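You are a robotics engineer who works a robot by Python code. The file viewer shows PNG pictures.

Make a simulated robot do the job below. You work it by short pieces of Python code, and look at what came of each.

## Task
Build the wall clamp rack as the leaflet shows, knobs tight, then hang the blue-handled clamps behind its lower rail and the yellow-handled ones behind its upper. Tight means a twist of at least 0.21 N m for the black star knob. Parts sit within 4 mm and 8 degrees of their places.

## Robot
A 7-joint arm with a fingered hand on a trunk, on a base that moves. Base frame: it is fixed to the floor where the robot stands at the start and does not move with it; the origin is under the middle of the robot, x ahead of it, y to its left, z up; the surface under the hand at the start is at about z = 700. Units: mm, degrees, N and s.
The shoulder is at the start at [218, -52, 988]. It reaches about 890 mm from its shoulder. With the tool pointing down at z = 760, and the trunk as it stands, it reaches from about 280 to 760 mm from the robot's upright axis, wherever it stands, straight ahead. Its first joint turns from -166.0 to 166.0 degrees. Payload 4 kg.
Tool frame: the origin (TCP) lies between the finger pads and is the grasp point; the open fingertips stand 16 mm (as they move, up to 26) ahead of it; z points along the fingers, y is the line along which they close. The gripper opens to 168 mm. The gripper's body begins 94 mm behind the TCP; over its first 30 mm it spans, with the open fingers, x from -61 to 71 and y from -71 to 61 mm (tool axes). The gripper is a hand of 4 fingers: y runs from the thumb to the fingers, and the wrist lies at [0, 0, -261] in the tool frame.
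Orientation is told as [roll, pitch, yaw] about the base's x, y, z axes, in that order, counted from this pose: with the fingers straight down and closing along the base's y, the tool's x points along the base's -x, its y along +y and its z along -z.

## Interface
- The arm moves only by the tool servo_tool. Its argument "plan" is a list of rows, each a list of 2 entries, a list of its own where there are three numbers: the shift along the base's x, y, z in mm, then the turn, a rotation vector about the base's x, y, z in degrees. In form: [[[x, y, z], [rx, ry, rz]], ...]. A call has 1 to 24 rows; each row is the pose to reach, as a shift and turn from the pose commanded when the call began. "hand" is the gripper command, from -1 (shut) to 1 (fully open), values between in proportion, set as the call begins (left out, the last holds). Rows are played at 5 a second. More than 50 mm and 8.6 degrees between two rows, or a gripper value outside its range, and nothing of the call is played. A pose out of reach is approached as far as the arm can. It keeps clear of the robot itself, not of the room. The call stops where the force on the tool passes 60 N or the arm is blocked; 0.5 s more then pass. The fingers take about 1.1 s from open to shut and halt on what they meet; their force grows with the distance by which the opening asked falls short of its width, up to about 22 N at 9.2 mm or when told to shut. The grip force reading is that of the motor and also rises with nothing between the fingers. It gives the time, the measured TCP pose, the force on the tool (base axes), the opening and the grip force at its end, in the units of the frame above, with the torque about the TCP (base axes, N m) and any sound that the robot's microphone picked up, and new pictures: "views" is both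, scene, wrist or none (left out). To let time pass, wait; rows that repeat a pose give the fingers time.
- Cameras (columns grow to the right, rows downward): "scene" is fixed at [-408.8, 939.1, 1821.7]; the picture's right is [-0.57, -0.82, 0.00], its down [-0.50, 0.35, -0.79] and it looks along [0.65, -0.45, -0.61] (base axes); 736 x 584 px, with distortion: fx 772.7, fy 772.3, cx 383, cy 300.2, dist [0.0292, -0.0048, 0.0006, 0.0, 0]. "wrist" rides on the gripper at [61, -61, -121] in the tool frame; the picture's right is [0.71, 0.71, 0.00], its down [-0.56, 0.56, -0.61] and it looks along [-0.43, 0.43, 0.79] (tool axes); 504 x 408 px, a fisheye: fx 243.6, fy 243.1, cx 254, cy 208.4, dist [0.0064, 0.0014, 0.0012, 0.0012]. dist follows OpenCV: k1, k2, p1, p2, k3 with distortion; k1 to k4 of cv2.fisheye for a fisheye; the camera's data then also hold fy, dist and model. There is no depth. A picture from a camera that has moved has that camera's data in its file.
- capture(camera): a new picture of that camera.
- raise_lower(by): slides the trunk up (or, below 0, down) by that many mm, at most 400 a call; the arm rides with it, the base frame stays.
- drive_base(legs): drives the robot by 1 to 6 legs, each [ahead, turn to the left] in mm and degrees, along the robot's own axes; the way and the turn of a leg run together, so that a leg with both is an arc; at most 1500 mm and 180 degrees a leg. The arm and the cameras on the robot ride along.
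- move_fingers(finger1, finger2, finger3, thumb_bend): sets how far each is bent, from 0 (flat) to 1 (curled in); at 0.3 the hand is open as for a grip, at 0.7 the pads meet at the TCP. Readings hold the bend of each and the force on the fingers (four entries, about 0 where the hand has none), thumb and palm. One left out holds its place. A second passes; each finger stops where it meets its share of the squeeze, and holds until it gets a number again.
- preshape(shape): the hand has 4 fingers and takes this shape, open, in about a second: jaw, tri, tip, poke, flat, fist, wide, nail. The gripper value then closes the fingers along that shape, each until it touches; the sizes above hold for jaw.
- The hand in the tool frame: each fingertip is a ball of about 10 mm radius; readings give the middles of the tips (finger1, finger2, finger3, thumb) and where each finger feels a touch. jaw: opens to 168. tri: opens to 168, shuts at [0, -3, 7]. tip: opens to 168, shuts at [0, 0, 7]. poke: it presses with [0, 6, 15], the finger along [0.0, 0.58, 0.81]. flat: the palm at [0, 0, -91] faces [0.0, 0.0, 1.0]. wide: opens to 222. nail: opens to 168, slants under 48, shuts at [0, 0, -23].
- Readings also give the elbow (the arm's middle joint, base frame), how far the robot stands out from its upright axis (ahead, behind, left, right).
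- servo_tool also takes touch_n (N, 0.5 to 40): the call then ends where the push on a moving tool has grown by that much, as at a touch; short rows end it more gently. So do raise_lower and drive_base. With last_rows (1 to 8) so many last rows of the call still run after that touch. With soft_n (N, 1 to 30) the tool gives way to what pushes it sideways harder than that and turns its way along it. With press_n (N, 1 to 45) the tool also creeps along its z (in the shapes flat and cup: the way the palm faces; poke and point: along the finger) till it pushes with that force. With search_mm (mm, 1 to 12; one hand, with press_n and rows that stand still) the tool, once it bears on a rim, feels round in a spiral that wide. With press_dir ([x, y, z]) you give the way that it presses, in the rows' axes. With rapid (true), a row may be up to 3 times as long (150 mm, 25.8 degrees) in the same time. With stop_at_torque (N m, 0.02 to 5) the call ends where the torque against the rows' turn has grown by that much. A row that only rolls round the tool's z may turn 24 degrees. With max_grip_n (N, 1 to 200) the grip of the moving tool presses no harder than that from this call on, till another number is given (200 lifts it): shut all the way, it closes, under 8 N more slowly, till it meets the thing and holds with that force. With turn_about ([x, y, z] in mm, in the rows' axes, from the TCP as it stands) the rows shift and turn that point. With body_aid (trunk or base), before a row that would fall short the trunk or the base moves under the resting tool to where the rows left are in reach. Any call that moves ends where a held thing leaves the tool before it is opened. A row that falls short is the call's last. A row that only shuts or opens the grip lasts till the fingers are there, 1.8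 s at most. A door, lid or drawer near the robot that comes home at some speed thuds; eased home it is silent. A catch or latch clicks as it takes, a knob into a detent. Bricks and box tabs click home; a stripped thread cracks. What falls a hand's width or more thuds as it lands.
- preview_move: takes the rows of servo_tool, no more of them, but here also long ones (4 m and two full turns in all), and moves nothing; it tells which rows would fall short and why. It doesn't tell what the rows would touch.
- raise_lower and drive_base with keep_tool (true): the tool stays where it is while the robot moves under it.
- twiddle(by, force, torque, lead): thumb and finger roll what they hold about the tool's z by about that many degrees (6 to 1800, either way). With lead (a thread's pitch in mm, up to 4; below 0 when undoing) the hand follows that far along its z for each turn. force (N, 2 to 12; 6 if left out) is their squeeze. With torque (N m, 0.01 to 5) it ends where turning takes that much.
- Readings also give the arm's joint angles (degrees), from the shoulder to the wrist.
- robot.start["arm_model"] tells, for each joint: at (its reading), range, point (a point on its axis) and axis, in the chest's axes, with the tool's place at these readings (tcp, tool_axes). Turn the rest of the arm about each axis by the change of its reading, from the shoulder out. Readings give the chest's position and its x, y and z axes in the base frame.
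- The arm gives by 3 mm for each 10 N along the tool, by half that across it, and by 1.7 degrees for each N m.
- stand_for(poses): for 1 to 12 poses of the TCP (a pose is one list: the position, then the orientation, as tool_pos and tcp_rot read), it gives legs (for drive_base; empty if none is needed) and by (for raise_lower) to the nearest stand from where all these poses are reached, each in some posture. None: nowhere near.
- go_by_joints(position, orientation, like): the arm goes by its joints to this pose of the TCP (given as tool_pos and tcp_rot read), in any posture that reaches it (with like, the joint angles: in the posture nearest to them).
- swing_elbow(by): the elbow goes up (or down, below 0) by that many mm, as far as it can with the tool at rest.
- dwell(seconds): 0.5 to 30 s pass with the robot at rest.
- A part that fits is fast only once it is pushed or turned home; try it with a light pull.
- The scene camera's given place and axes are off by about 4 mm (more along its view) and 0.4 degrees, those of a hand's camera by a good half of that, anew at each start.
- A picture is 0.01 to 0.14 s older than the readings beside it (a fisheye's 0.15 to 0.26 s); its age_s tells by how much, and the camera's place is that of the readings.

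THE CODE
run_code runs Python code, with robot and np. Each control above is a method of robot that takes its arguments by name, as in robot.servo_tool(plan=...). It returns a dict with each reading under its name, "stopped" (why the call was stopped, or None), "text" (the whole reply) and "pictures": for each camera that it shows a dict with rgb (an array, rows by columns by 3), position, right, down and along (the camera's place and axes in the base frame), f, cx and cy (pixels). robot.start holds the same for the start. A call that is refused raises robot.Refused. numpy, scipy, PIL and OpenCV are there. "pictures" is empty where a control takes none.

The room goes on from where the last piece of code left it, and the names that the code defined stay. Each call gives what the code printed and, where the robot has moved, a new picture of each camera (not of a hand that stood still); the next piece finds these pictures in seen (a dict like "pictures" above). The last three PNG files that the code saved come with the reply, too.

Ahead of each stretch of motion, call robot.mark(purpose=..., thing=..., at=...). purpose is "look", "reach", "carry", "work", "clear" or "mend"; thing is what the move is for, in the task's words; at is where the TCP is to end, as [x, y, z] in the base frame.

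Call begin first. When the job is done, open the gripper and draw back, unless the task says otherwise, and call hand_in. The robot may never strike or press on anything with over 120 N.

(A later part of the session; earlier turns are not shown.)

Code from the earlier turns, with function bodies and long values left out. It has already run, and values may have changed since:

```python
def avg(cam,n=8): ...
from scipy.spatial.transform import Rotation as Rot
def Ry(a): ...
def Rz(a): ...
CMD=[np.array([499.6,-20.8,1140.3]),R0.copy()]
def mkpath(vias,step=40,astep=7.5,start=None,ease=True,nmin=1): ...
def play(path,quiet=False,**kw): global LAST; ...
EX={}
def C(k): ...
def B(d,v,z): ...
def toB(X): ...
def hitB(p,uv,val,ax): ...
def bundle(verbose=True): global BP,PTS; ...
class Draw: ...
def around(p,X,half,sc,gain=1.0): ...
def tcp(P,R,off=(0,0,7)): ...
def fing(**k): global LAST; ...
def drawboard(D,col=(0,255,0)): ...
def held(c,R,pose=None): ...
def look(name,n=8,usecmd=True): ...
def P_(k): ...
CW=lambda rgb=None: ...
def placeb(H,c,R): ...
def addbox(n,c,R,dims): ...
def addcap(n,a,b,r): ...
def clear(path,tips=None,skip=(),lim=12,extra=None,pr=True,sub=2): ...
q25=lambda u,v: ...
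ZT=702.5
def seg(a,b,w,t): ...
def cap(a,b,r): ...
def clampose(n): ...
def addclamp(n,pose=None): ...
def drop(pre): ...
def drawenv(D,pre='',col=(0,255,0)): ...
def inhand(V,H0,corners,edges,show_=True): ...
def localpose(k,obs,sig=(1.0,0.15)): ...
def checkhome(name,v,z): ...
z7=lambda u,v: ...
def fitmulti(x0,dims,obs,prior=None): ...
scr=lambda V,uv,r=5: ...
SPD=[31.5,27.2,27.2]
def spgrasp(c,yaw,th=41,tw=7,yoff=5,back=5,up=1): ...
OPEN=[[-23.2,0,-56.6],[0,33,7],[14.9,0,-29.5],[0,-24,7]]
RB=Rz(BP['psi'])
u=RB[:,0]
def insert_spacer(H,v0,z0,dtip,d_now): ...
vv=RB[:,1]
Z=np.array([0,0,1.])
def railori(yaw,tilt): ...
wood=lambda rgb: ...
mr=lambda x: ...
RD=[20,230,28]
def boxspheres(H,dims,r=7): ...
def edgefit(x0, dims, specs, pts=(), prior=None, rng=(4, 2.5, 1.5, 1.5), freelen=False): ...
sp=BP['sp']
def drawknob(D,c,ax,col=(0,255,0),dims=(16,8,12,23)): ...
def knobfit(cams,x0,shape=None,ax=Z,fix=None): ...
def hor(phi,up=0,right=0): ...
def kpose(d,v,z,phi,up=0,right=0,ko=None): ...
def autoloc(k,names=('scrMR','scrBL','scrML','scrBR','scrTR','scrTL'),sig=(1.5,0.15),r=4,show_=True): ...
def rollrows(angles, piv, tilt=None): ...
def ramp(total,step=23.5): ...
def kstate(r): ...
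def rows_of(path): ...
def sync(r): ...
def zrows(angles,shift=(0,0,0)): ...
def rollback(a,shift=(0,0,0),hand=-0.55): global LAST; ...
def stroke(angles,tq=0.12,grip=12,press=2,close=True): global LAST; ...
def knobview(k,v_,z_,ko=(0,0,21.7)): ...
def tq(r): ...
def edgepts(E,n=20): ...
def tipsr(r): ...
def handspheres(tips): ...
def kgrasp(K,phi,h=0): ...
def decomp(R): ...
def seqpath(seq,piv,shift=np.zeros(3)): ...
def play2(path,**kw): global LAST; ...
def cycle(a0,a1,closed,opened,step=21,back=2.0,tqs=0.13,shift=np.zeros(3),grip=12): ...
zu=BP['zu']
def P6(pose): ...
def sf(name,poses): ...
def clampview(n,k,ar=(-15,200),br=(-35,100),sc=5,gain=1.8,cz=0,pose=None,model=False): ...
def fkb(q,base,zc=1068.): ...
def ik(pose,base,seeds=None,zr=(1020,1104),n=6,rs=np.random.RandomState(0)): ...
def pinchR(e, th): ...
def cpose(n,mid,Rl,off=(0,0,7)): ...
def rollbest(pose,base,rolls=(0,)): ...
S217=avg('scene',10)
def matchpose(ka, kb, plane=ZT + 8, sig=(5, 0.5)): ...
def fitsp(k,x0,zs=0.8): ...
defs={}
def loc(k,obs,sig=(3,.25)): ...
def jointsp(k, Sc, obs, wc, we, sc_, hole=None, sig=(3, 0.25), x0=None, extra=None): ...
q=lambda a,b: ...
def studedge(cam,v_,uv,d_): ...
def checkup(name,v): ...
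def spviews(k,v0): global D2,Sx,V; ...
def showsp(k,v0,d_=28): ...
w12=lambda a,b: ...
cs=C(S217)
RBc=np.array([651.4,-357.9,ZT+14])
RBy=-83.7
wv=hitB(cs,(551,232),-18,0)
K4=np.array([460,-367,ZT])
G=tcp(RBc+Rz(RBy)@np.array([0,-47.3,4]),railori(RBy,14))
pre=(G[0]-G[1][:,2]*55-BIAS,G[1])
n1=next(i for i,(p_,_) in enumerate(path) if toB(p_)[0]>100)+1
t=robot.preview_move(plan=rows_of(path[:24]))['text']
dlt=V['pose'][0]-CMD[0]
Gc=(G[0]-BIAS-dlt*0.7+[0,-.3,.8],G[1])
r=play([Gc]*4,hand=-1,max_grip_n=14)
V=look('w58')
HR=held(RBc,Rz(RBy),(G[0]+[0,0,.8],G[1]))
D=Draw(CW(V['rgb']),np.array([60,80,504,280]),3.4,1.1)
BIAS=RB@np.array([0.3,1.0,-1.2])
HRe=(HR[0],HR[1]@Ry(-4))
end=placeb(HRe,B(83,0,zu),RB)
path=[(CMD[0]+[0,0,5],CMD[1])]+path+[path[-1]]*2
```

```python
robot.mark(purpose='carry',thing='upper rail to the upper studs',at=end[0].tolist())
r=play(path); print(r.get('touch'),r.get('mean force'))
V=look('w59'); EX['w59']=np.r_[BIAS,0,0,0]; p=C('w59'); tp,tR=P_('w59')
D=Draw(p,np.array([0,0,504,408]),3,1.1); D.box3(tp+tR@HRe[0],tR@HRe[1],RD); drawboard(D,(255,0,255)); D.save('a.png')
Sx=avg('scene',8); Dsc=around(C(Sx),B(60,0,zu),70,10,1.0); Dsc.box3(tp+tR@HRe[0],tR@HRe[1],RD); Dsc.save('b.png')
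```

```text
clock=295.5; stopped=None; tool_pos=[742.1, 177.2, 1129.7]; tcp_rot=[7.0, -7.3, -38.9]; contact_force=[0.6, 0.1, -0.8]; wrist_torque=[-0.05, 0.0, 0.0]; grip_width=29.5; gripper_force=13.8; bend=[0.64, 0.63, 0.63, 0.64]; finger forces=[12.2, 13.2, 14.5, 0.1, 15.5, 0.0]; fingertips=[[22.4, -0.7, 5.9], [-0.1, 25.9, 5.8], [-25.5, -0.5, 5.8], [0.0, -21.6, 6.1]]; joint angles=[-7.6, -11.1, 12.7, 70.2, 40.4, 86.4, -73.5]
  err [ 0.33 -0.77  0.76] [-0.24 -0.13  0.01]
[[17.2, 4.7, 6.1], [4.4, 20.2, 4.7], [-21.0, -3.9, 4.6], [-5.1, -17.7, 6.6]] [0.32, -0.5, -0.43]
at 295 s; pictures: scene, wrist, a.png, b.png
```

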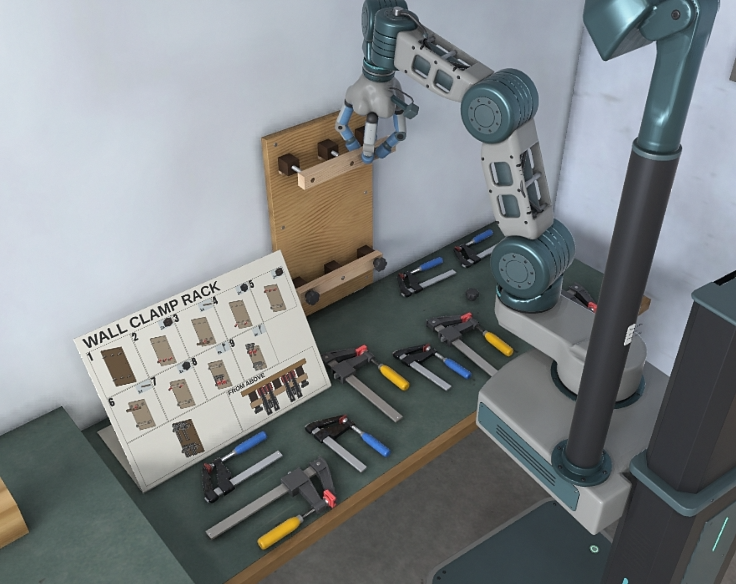

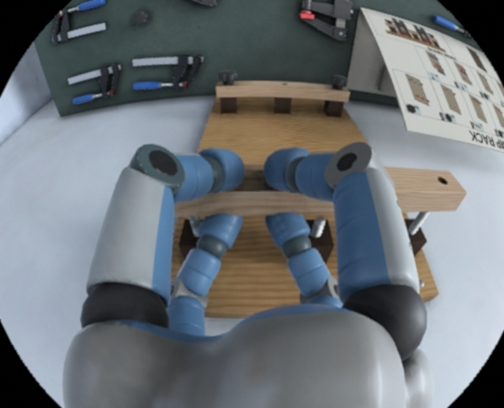

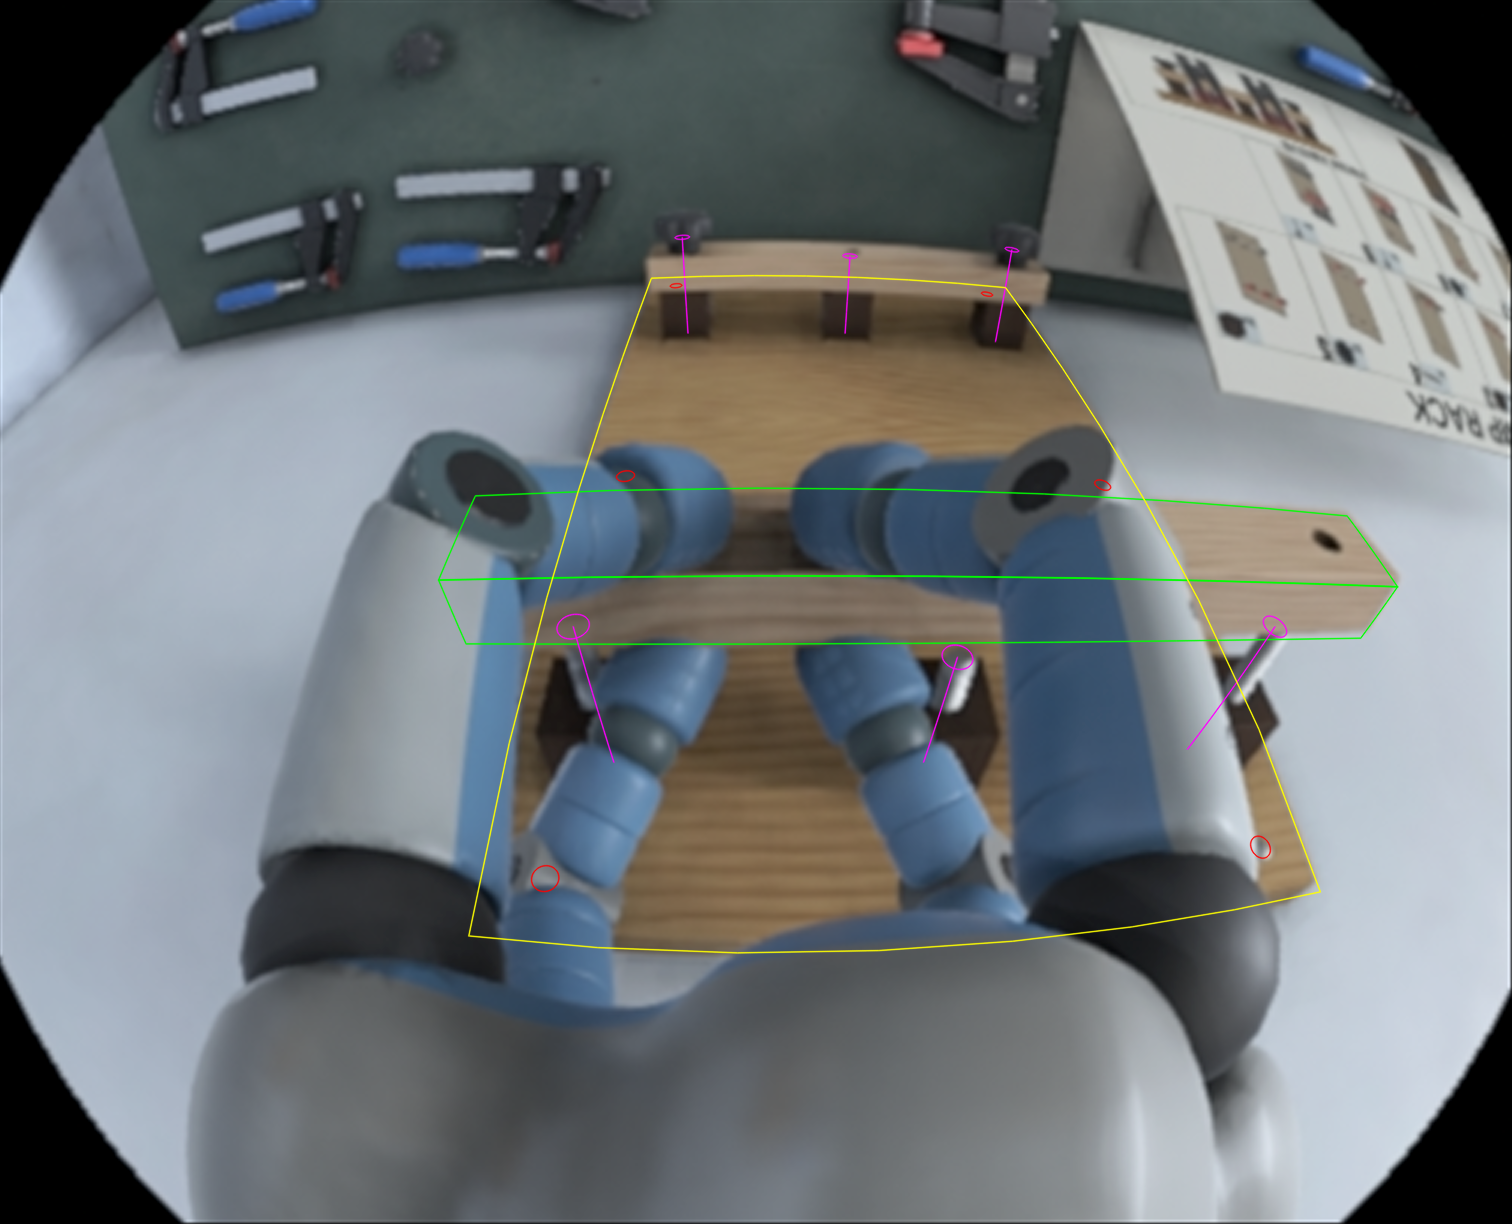

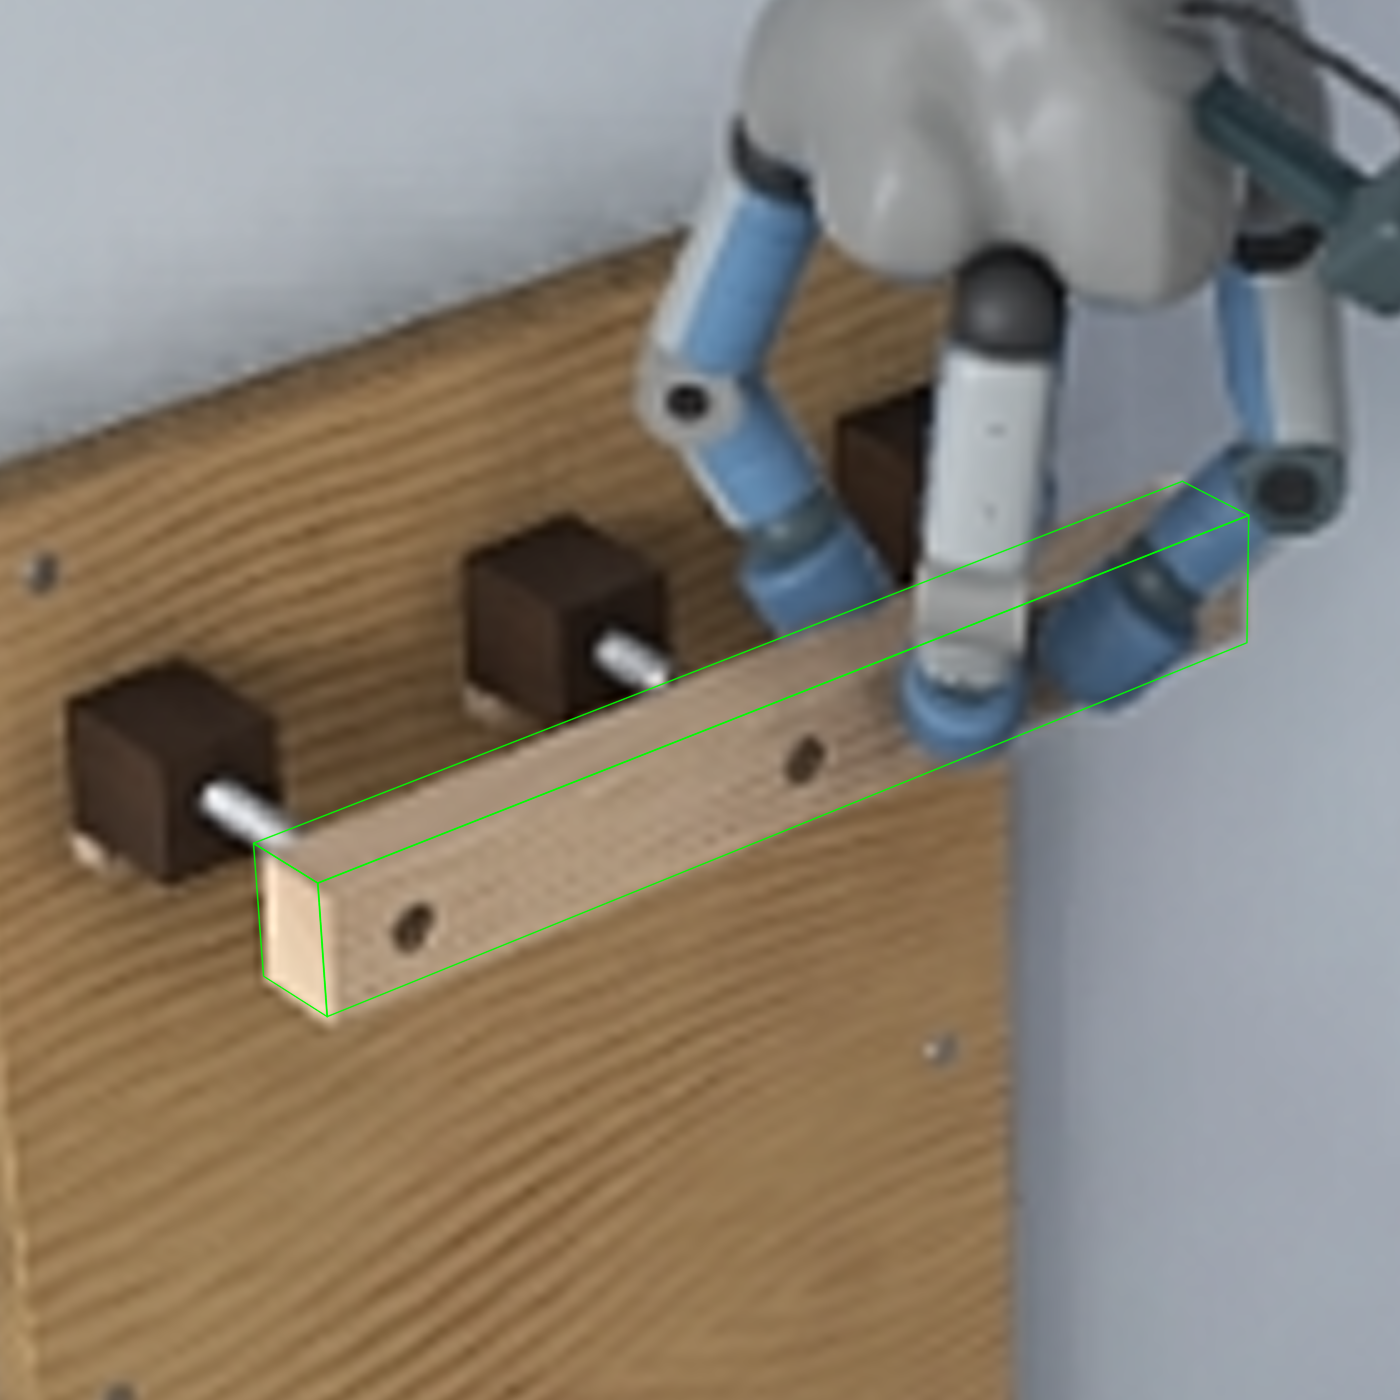

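```python
D=Draw(C('w59'),np.array([170,160,480,300]),6,1.3)
for v_ in(-sp,0,sp): D.ring(B(31.8,v_,zu),u,4,(255,0,0)); D.box3(B(15.9,v_,zu-.7),RB,SPD,(255,255,0))
D.ring(B(50.6,0,zu),u,3.3,(255,0,0)); D.ball(PTS['scrTL'],3.5); D.save('a.png')
Draw(C('w59'),np.array([170,160,480,300]),6,1.3).save('b.png')
```

```text
at 295 s; pictures: a.png, b.png
```

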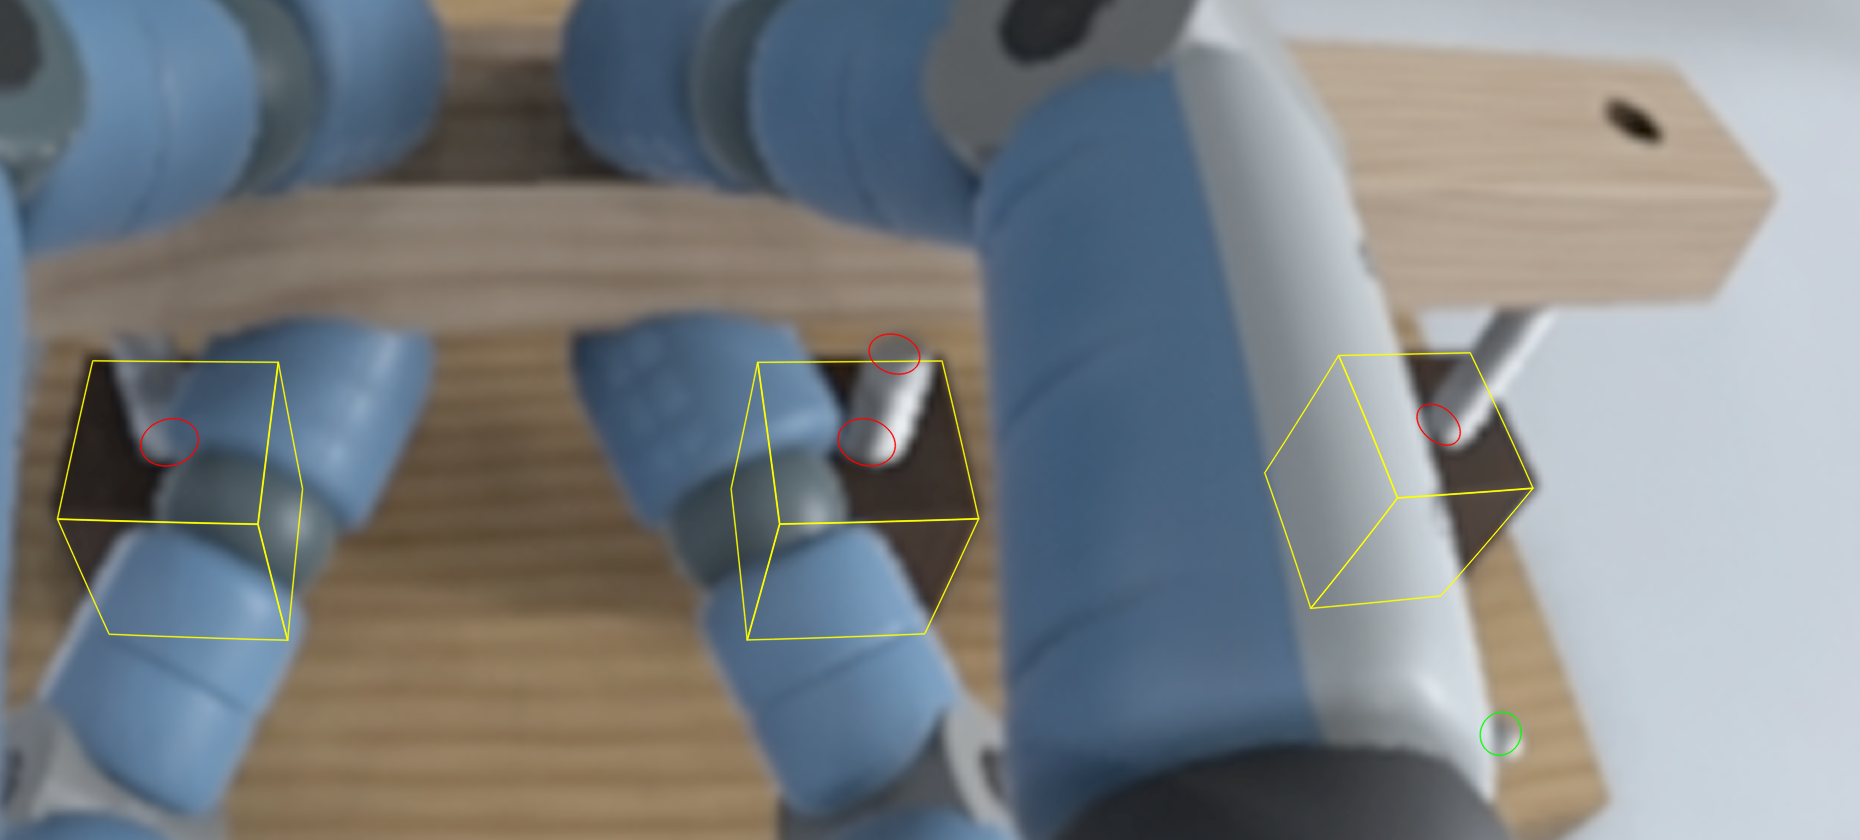

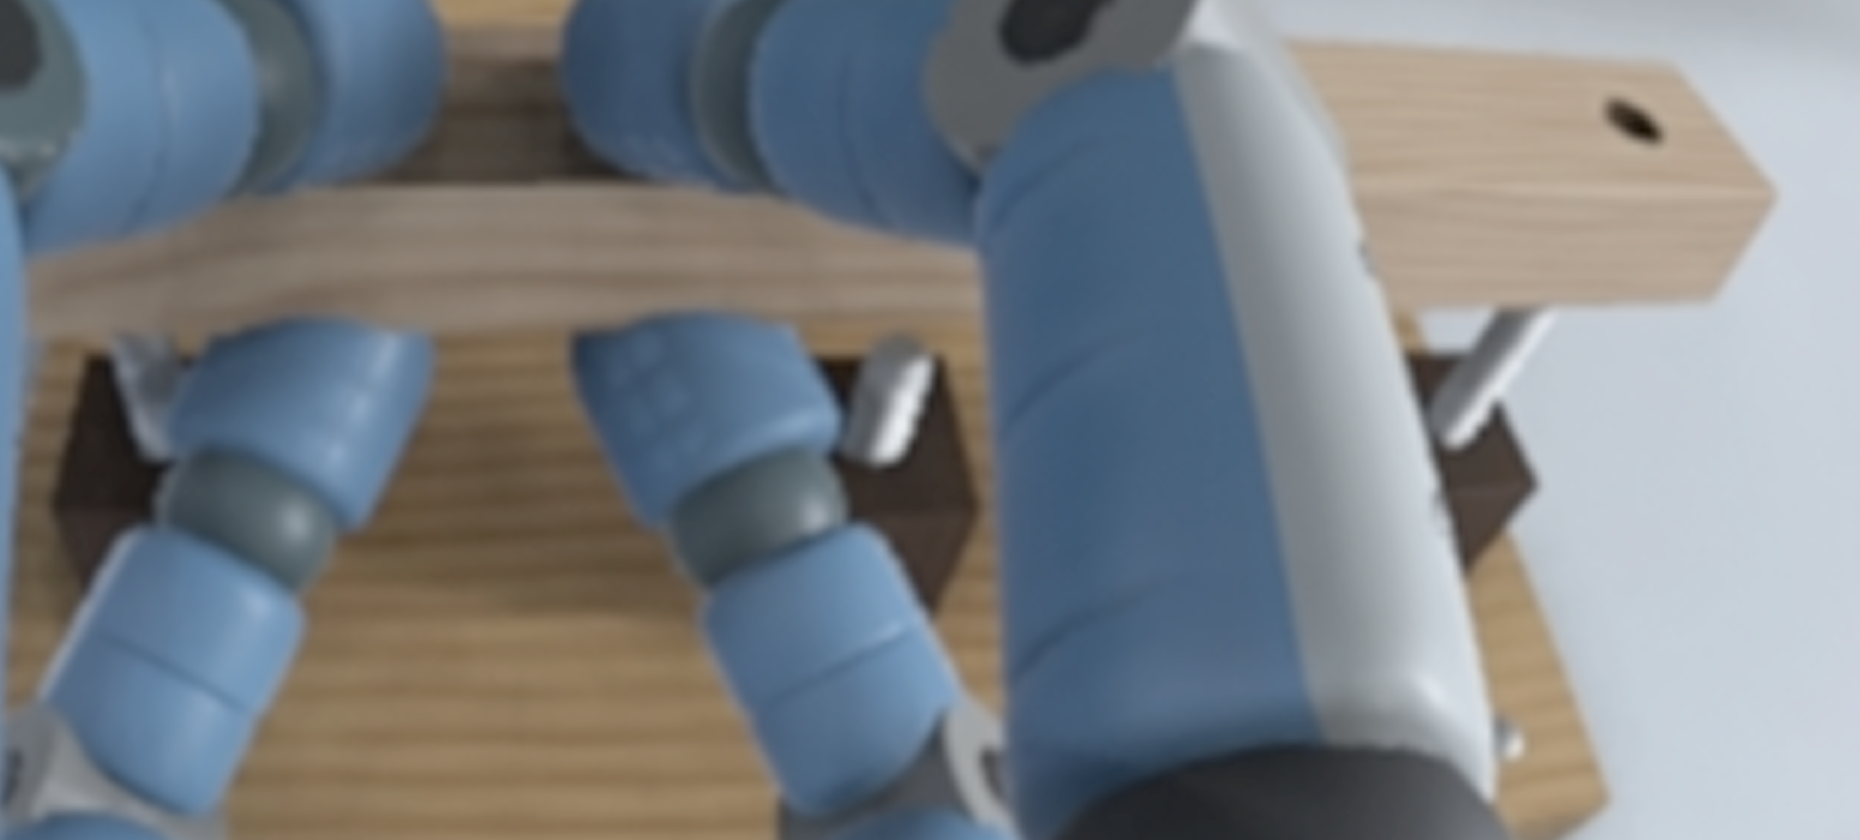

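```python
PTS.update(eUL=B(31.8,sp,zu),eUM=B(31.8,0,zu),eUR=B(31.8,-sp,zu))
w6=lambda a,b:(170+a/6,160+b/6)
tp,tR=localpose('w59',{'eUL':w6(1451,425),'eUM':w6(876,442),'eUR':w6(166,441),'tUM':w6(903,355),'scrTL':w6(1504,736),'tLM':(852/3,253/3)},sig=(2,.25)); print('real-cmd',RB.T@(tp-CMD[0]))
p=C('w59'); ps=C(Sx); ls=np.linspace; Tt=lambda a,b,n=5:ls((a+115)/230,(b+115)/230,n)
FB=((-1,-1,-1),(-1,1,-1)); FT=((-1,-1,1),(-1,1,1)); BT=((1,-1,1),(1,1,1))
specs=[(p,*FB,Tt(-51,-43,3),.3),(p,*FB,Tt(60,108),.3),(p,*FT,Tt(-56,-36),.3),(p,*FT,Tt(45,108),.6),(p,*BT,Tt(-104,-92,3),.3),(p,*BT,Tt(-51,-43,3),.3),(p,*BT,Tt(-2,8,3),.3),(p,*BT,Tt(85,110),.3),
 (p,(-1,1,-1),(-1,1,1),ls(.15,.85,5),.3),(p,(-1,1,1),(1,1,1),ls(.2,.8,4),.3),
 (ps,*BT,Tt(5,95,10),.4),(ps,*BT,Tt(-110,-92,3),.4),(ps,*FB,Tt(-5,105,10),.4),(ps,(1,1,-1),(1,1,1),ls(.2,.8,3),.4),(ps,(1,1,-1),(-1,1,-1),ls(.2,.8,3),.4)]
pts=[(p,(-10,sp,0),w6(1634,121),.3),(p,(-10,115,14),w6(1779,194),.4),(p,(10,115,14),w6(1713,300),.4),(p,(-10,115,-14),w6(1673,64),.4),(ps,(-10,sp,0),Dsc.px(414,927),.4),(ps,(-10,0,0),Dsc.px(805,759),.4)]
for nm,sp_,pt_ in(('wrist',specs[:10],pts[:4]),('both',specs,pts)):
    c,R=edgefit((tp+tR@HRe[0],tR@HRe[1]),RD,sp_,pt_,rng=(2.5,1.5,1.2,1.2))
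    print(nm,toB(c)-[0,0,zu],np.degrees(Rot.from_matrix(RB.T@R).as_rotvec()),'back holes',[(toB(c+R@[10,v,0])-[0,v,zu]).round(1).tolist() for v in(-sp,0,sp)])
D=Draw(p,np.array([170,150,480,270]),5,1.2); D.box3(c,R,RD); drawboard(D,(255,0,255)); D.save('a.png')
D=around(ps,B(60,0,zu),60,10,1.0); D.box3(c,R,RD); drawboard(D,(255,0,255))
for v in(0,sp): D.ring(c+R@[-10,v,0],R[:,0],4.5,(255,0,0))
D.save('b.png')
```

```text
local [ 1.78  0.39 -2.77 -0.05 -0.12  0.16] [-1.34  0.39 -1.    0.17  1.2  -0.07 -0.14 -0.67  1.78  0.45 -0.42 -0.09]
real-cmd [ 2.78 -0.13 -2.48]
n [2, 5, 5, 4, 2, 3, 0, 5, 5, 4] mean res [-0.19, 0.14, 0.05, -0.85, -0.44, 0.57, -0.08, -0.06, 0.0] pts [[-0.63, 0.04], [0.16, 0.15], [-0.2, 0.34], [0.24, 0.13]]
wrist [79.57  2.66 -2.87] [-0.96 -3.13  0.48] back holes [[68.8, 2.8, -0.7], [69.6, 2.8, -2.3], [70.3, 2.7, -3.9]]
n [3, 5, 5, 2, 2, 3, 1, 5, 5, 4, 10, 2, 10, 3, 3] mean res [-0.04, -0.2, -0.03, -0.75, -0.08, 0.55, -0.89, 0.24, -0.05, -0.01, 0.11, -0.24, 0.01, -0.27, 0.07] pts [[-1.69, -0.28], [0.01, -0.02], [-0.29, 0.74], [-0.08, -0.26], [0.02, -0.21], [-0.55, 0.57]]
both [80.02 -1.14 -2.27] [ 0.03 -3.62  1.37] back holes [[67.8, -0.9, -1.6], [70.0, -0.9, -1.6], [72.3, -0.9, -1.7]]
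at 295 s; pictures: a.png, b.png
```

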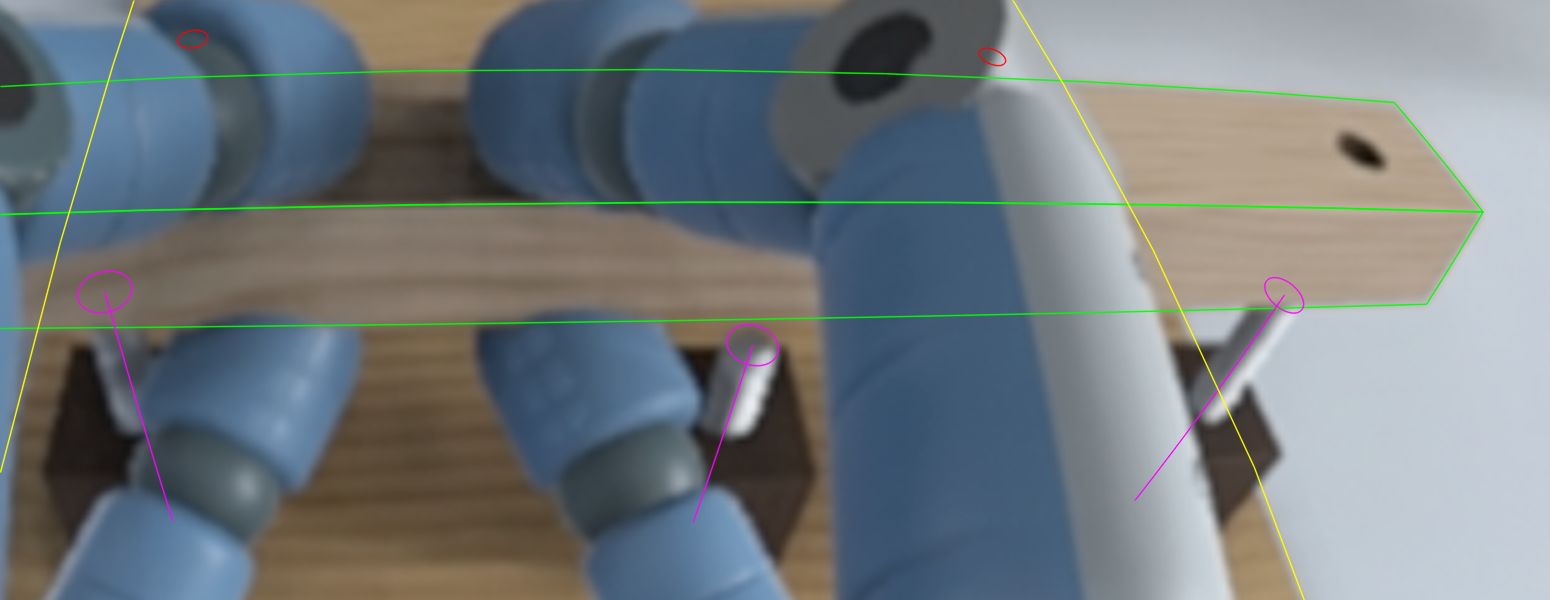

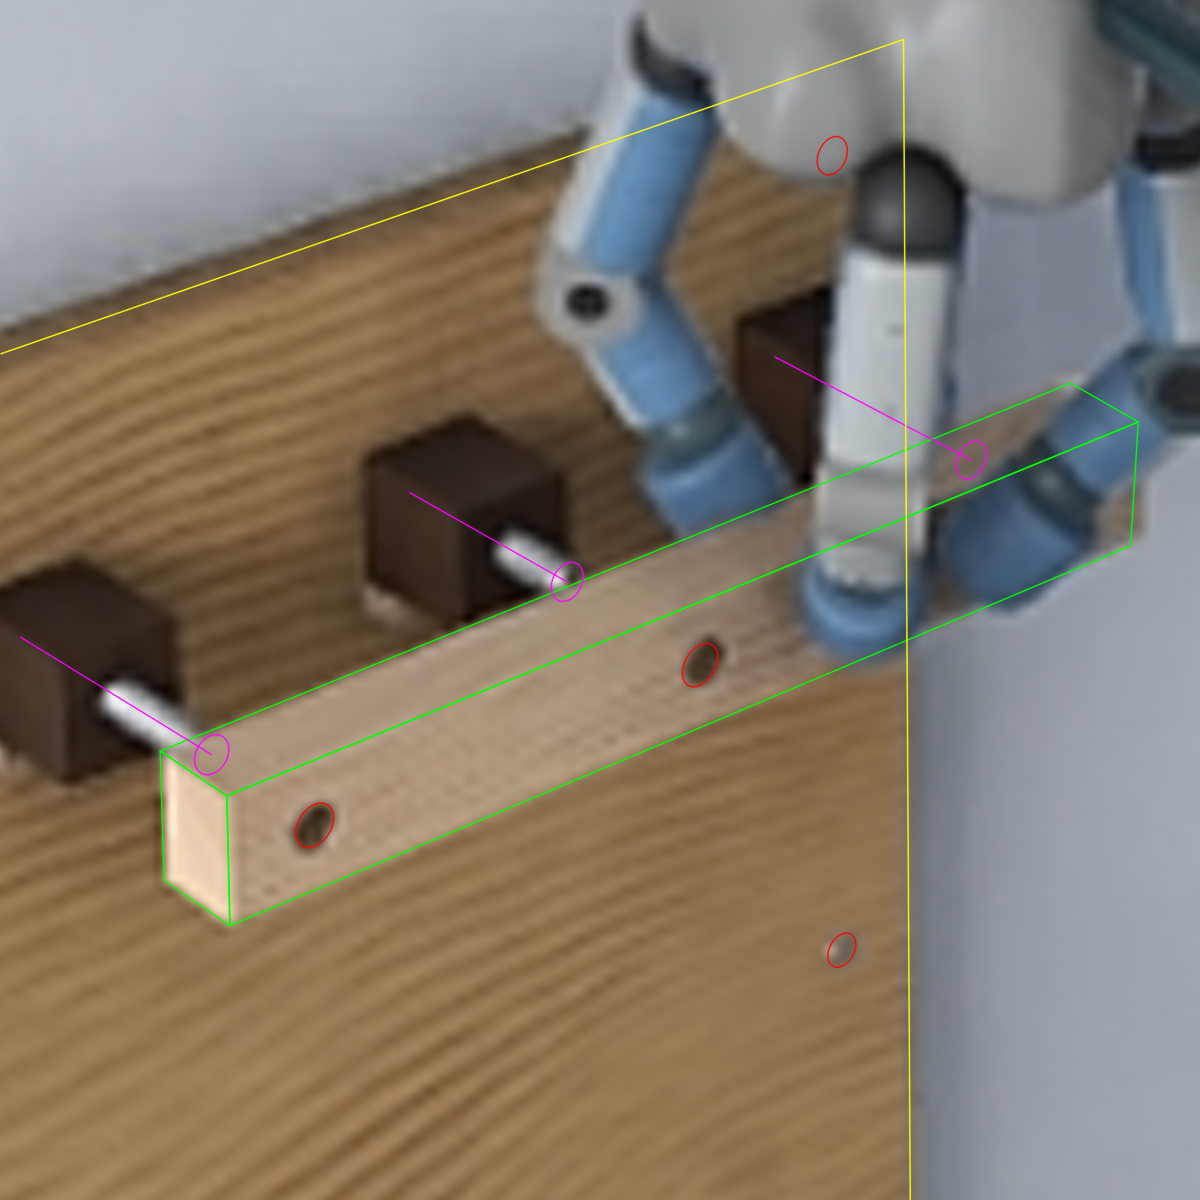

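```python
import inspect
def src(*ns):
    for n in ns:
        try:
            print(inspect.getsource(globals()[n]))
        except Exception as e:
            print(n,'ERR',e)
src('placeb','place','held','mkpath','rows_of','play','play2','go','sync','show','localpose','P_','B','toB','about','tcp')
print(CMD,BIAS)
print(c,R)
```

```text
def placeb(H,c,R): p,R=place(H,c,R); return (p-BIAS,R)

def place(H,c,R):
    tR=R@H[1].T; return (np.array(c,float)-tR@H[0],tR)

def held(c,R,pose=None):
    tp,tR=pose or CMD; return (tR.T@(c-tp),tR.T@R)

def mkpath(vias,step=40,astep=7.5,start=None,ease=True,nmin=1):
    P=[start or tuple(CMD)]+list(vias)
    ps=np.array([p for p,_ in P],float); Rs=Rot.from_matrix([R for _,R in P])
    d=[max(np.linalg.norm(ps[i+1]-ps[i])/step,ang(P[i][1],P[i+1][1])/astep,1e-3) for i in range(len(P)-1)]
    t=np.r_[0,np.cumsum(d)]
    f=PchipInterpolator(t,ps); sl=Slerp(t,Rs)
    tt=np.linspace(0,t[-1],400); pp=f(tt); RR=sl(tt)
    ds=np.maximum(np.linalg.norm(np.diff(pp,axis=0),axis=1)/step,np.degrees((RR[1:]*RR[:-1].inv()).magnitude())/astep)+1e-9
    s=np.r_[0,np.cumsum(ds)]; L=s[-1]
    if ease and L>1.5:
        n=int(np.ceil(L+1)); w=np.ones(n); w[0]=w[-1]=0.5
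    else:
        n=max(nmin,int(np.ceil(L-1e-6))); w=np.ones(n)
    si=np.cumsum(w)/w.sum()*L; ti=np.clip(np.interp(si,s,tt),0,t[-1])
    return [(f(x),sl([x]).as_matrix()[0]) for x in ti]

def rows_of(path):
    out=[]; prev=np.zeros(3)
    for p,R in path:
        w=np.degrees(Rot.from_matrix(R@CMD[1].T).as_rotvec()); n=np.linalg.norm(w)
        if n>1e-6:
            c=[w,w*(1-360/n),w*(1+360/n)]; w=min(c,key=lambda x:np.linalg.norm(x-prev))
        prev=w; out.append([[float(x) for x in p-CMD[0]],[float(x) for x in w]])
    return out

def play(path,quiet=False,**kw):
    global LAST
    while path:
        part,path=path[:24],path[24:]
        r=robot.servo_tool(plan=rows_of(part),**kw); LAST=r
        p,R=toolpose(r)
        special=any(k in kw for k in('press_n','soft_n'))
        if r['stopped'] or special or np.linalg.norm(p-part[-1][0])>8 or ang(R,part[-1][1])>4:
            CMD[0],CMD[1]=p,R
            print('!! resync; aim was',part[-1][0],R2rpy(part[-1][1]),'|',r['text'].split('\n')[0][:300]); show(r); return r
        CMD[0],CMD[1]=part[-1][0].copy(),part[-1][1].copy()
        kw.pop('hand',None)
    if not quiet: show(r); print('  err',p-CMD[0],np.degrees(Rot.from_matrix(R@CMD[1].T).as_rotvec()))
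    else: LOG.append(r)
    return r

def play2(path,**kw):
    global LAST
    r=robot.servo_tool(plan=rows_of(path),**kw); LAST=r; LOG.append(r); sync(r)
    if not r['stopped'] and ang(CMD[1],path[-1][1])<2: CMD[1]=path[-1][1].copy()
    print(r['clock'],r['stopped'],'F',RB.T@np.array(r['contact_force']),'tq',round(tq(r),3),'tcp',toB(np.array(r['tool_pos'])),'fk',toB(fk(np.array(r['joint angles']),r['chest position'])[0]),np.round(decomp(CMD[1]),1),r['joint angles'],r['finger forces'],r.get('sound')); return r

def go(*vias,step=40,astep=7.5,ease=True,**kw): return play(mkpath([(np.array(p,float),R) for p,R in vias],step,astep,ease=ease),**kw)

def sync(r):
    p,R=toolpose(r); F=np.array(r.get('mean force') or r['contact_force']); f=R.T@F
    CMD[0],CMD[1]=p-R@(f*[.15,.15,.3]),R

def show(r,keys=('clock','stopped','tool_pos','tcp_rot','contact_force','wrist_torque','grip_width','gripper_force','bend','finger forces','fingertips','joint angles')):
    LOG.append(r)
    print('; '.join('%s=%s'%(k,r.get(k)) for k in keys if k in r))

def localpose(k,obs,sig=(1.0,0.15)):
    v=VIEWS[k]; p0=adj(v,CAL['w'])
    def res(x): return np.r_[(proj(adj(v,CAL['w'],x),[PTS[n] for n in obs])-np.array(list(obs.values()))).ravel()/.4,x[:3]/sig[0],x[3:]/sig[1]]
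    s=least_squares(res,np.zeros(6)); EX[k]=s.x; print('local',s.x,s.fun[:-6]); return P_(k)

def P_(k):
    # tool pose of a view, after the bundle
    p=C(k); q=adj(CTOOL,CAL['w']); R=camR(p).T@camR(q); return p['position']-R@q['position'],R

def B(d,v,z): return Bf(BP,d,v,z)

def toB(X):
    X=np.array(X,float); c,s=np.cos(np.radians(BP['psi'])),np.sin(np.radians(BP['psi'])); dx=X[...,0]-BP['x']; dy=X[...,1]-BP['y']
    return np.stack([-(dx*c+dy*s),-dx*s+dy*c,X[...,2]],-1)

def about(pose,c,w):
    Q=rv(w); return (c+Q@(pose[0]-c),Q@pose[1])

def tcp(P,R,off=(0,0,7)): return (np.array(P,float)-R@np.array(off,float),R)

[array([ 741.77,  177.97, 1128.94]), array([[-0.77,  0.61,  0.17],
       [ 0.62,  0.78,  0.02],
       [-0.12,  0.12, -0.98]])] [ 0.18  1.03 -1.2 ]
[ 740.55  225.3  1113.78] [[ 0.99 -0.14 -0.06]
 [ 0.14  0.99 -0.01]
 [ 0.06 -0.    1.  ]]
at 295 s; pictures: none, as the robot has not moved
```

```python
print([m for m in dir(Draw) if not m.startswith('_')])
print([(('w' if s[0]['model']=='fisheye' else 's'),s[1],s[2],len(s[3]),s[4]) for s in specs])
print([(('w' if s[0]['model']=='fisheye' else 's'),s[1],s[2],s[3]) for s in pts])
cs=C(Sx); cw=C('w59')
D=Draw(cw,(0,0,504,408),3.5,1.2); D.box3(c,R,RD); drawboard(D); D.save('a.png')
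D=around(cs,c,70,10,1.2); D.box3(c,R,RD); drawboard(D); D.save('b.png')
D=Draw(cw,(0,0,504,408),3.5,1.2); D.save('c.png')
```

```text
['ball', 'box3', 'line', 'px', 'ring', 'save', 'uv']
[('w', (-1, -1, -1), (-1, 1, -1), 3, 0.3), ('w', (-1, -1, -1), (-1, 1, -1), 5, 0.3), ('w', (-1, -1, 1), (-1, 1, 1), 5, 0.3), ('w', (-1, -1, 1), (-1, 1, 1), 5, 0.6), ('w', (1, -1, 1), (1, 1, 1), 3, 0.3), ('w', (1, -1, 1), (1, 1, 1), 3, 0.3), ('w', (1, -1, 1), (1, 1, 1), 3, 0.3), ('w', (1, -1, 1), (1, 1, 1), 5, 0.3), ('w', (-1, 1, -1), (-1, 1, 1), 5, 0.3), ('w', (-1, 1, 1), (1, 1, 1), 4, 0.3), ('s', (1, -1, 1), (1, 1, 1), 10, 0.4), ('s', (1, -1, 1), (1, 1, 1), 3, 0.4), ('s', (-1, -1, -1), (-1, 1, -1), 10, 0.4), ('s', (1, 1, -1), (1, 1, 1), 3, 0.4), ('s', (1, 1, -1), (-1, 1, -1), 3, 0.4)]
[('w', (-10, np.float64(94.66592811120886), 0), (442.3333333333333, 180.16666666666666), 0.3), ('w', (-10, 115, 14), (466.5, 192.33333333333334), 0.4), ('w', (10, 115, 14), (455.5, 210.0), 0.4), ('w', (-10, 115, -14), (448.8333333333333, 170.66666666666666), 0.4), ('s', (-10, np.float64(94.66592811120886), 0), (np.float64(312.4), np.float64(179.7)), 0.4), ('s', (-10, 0, 0), (np.float64(351.5), np.float64(162.9)), 0.4)]
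at 295 s; pictures: a.png, b.png, c.png
```

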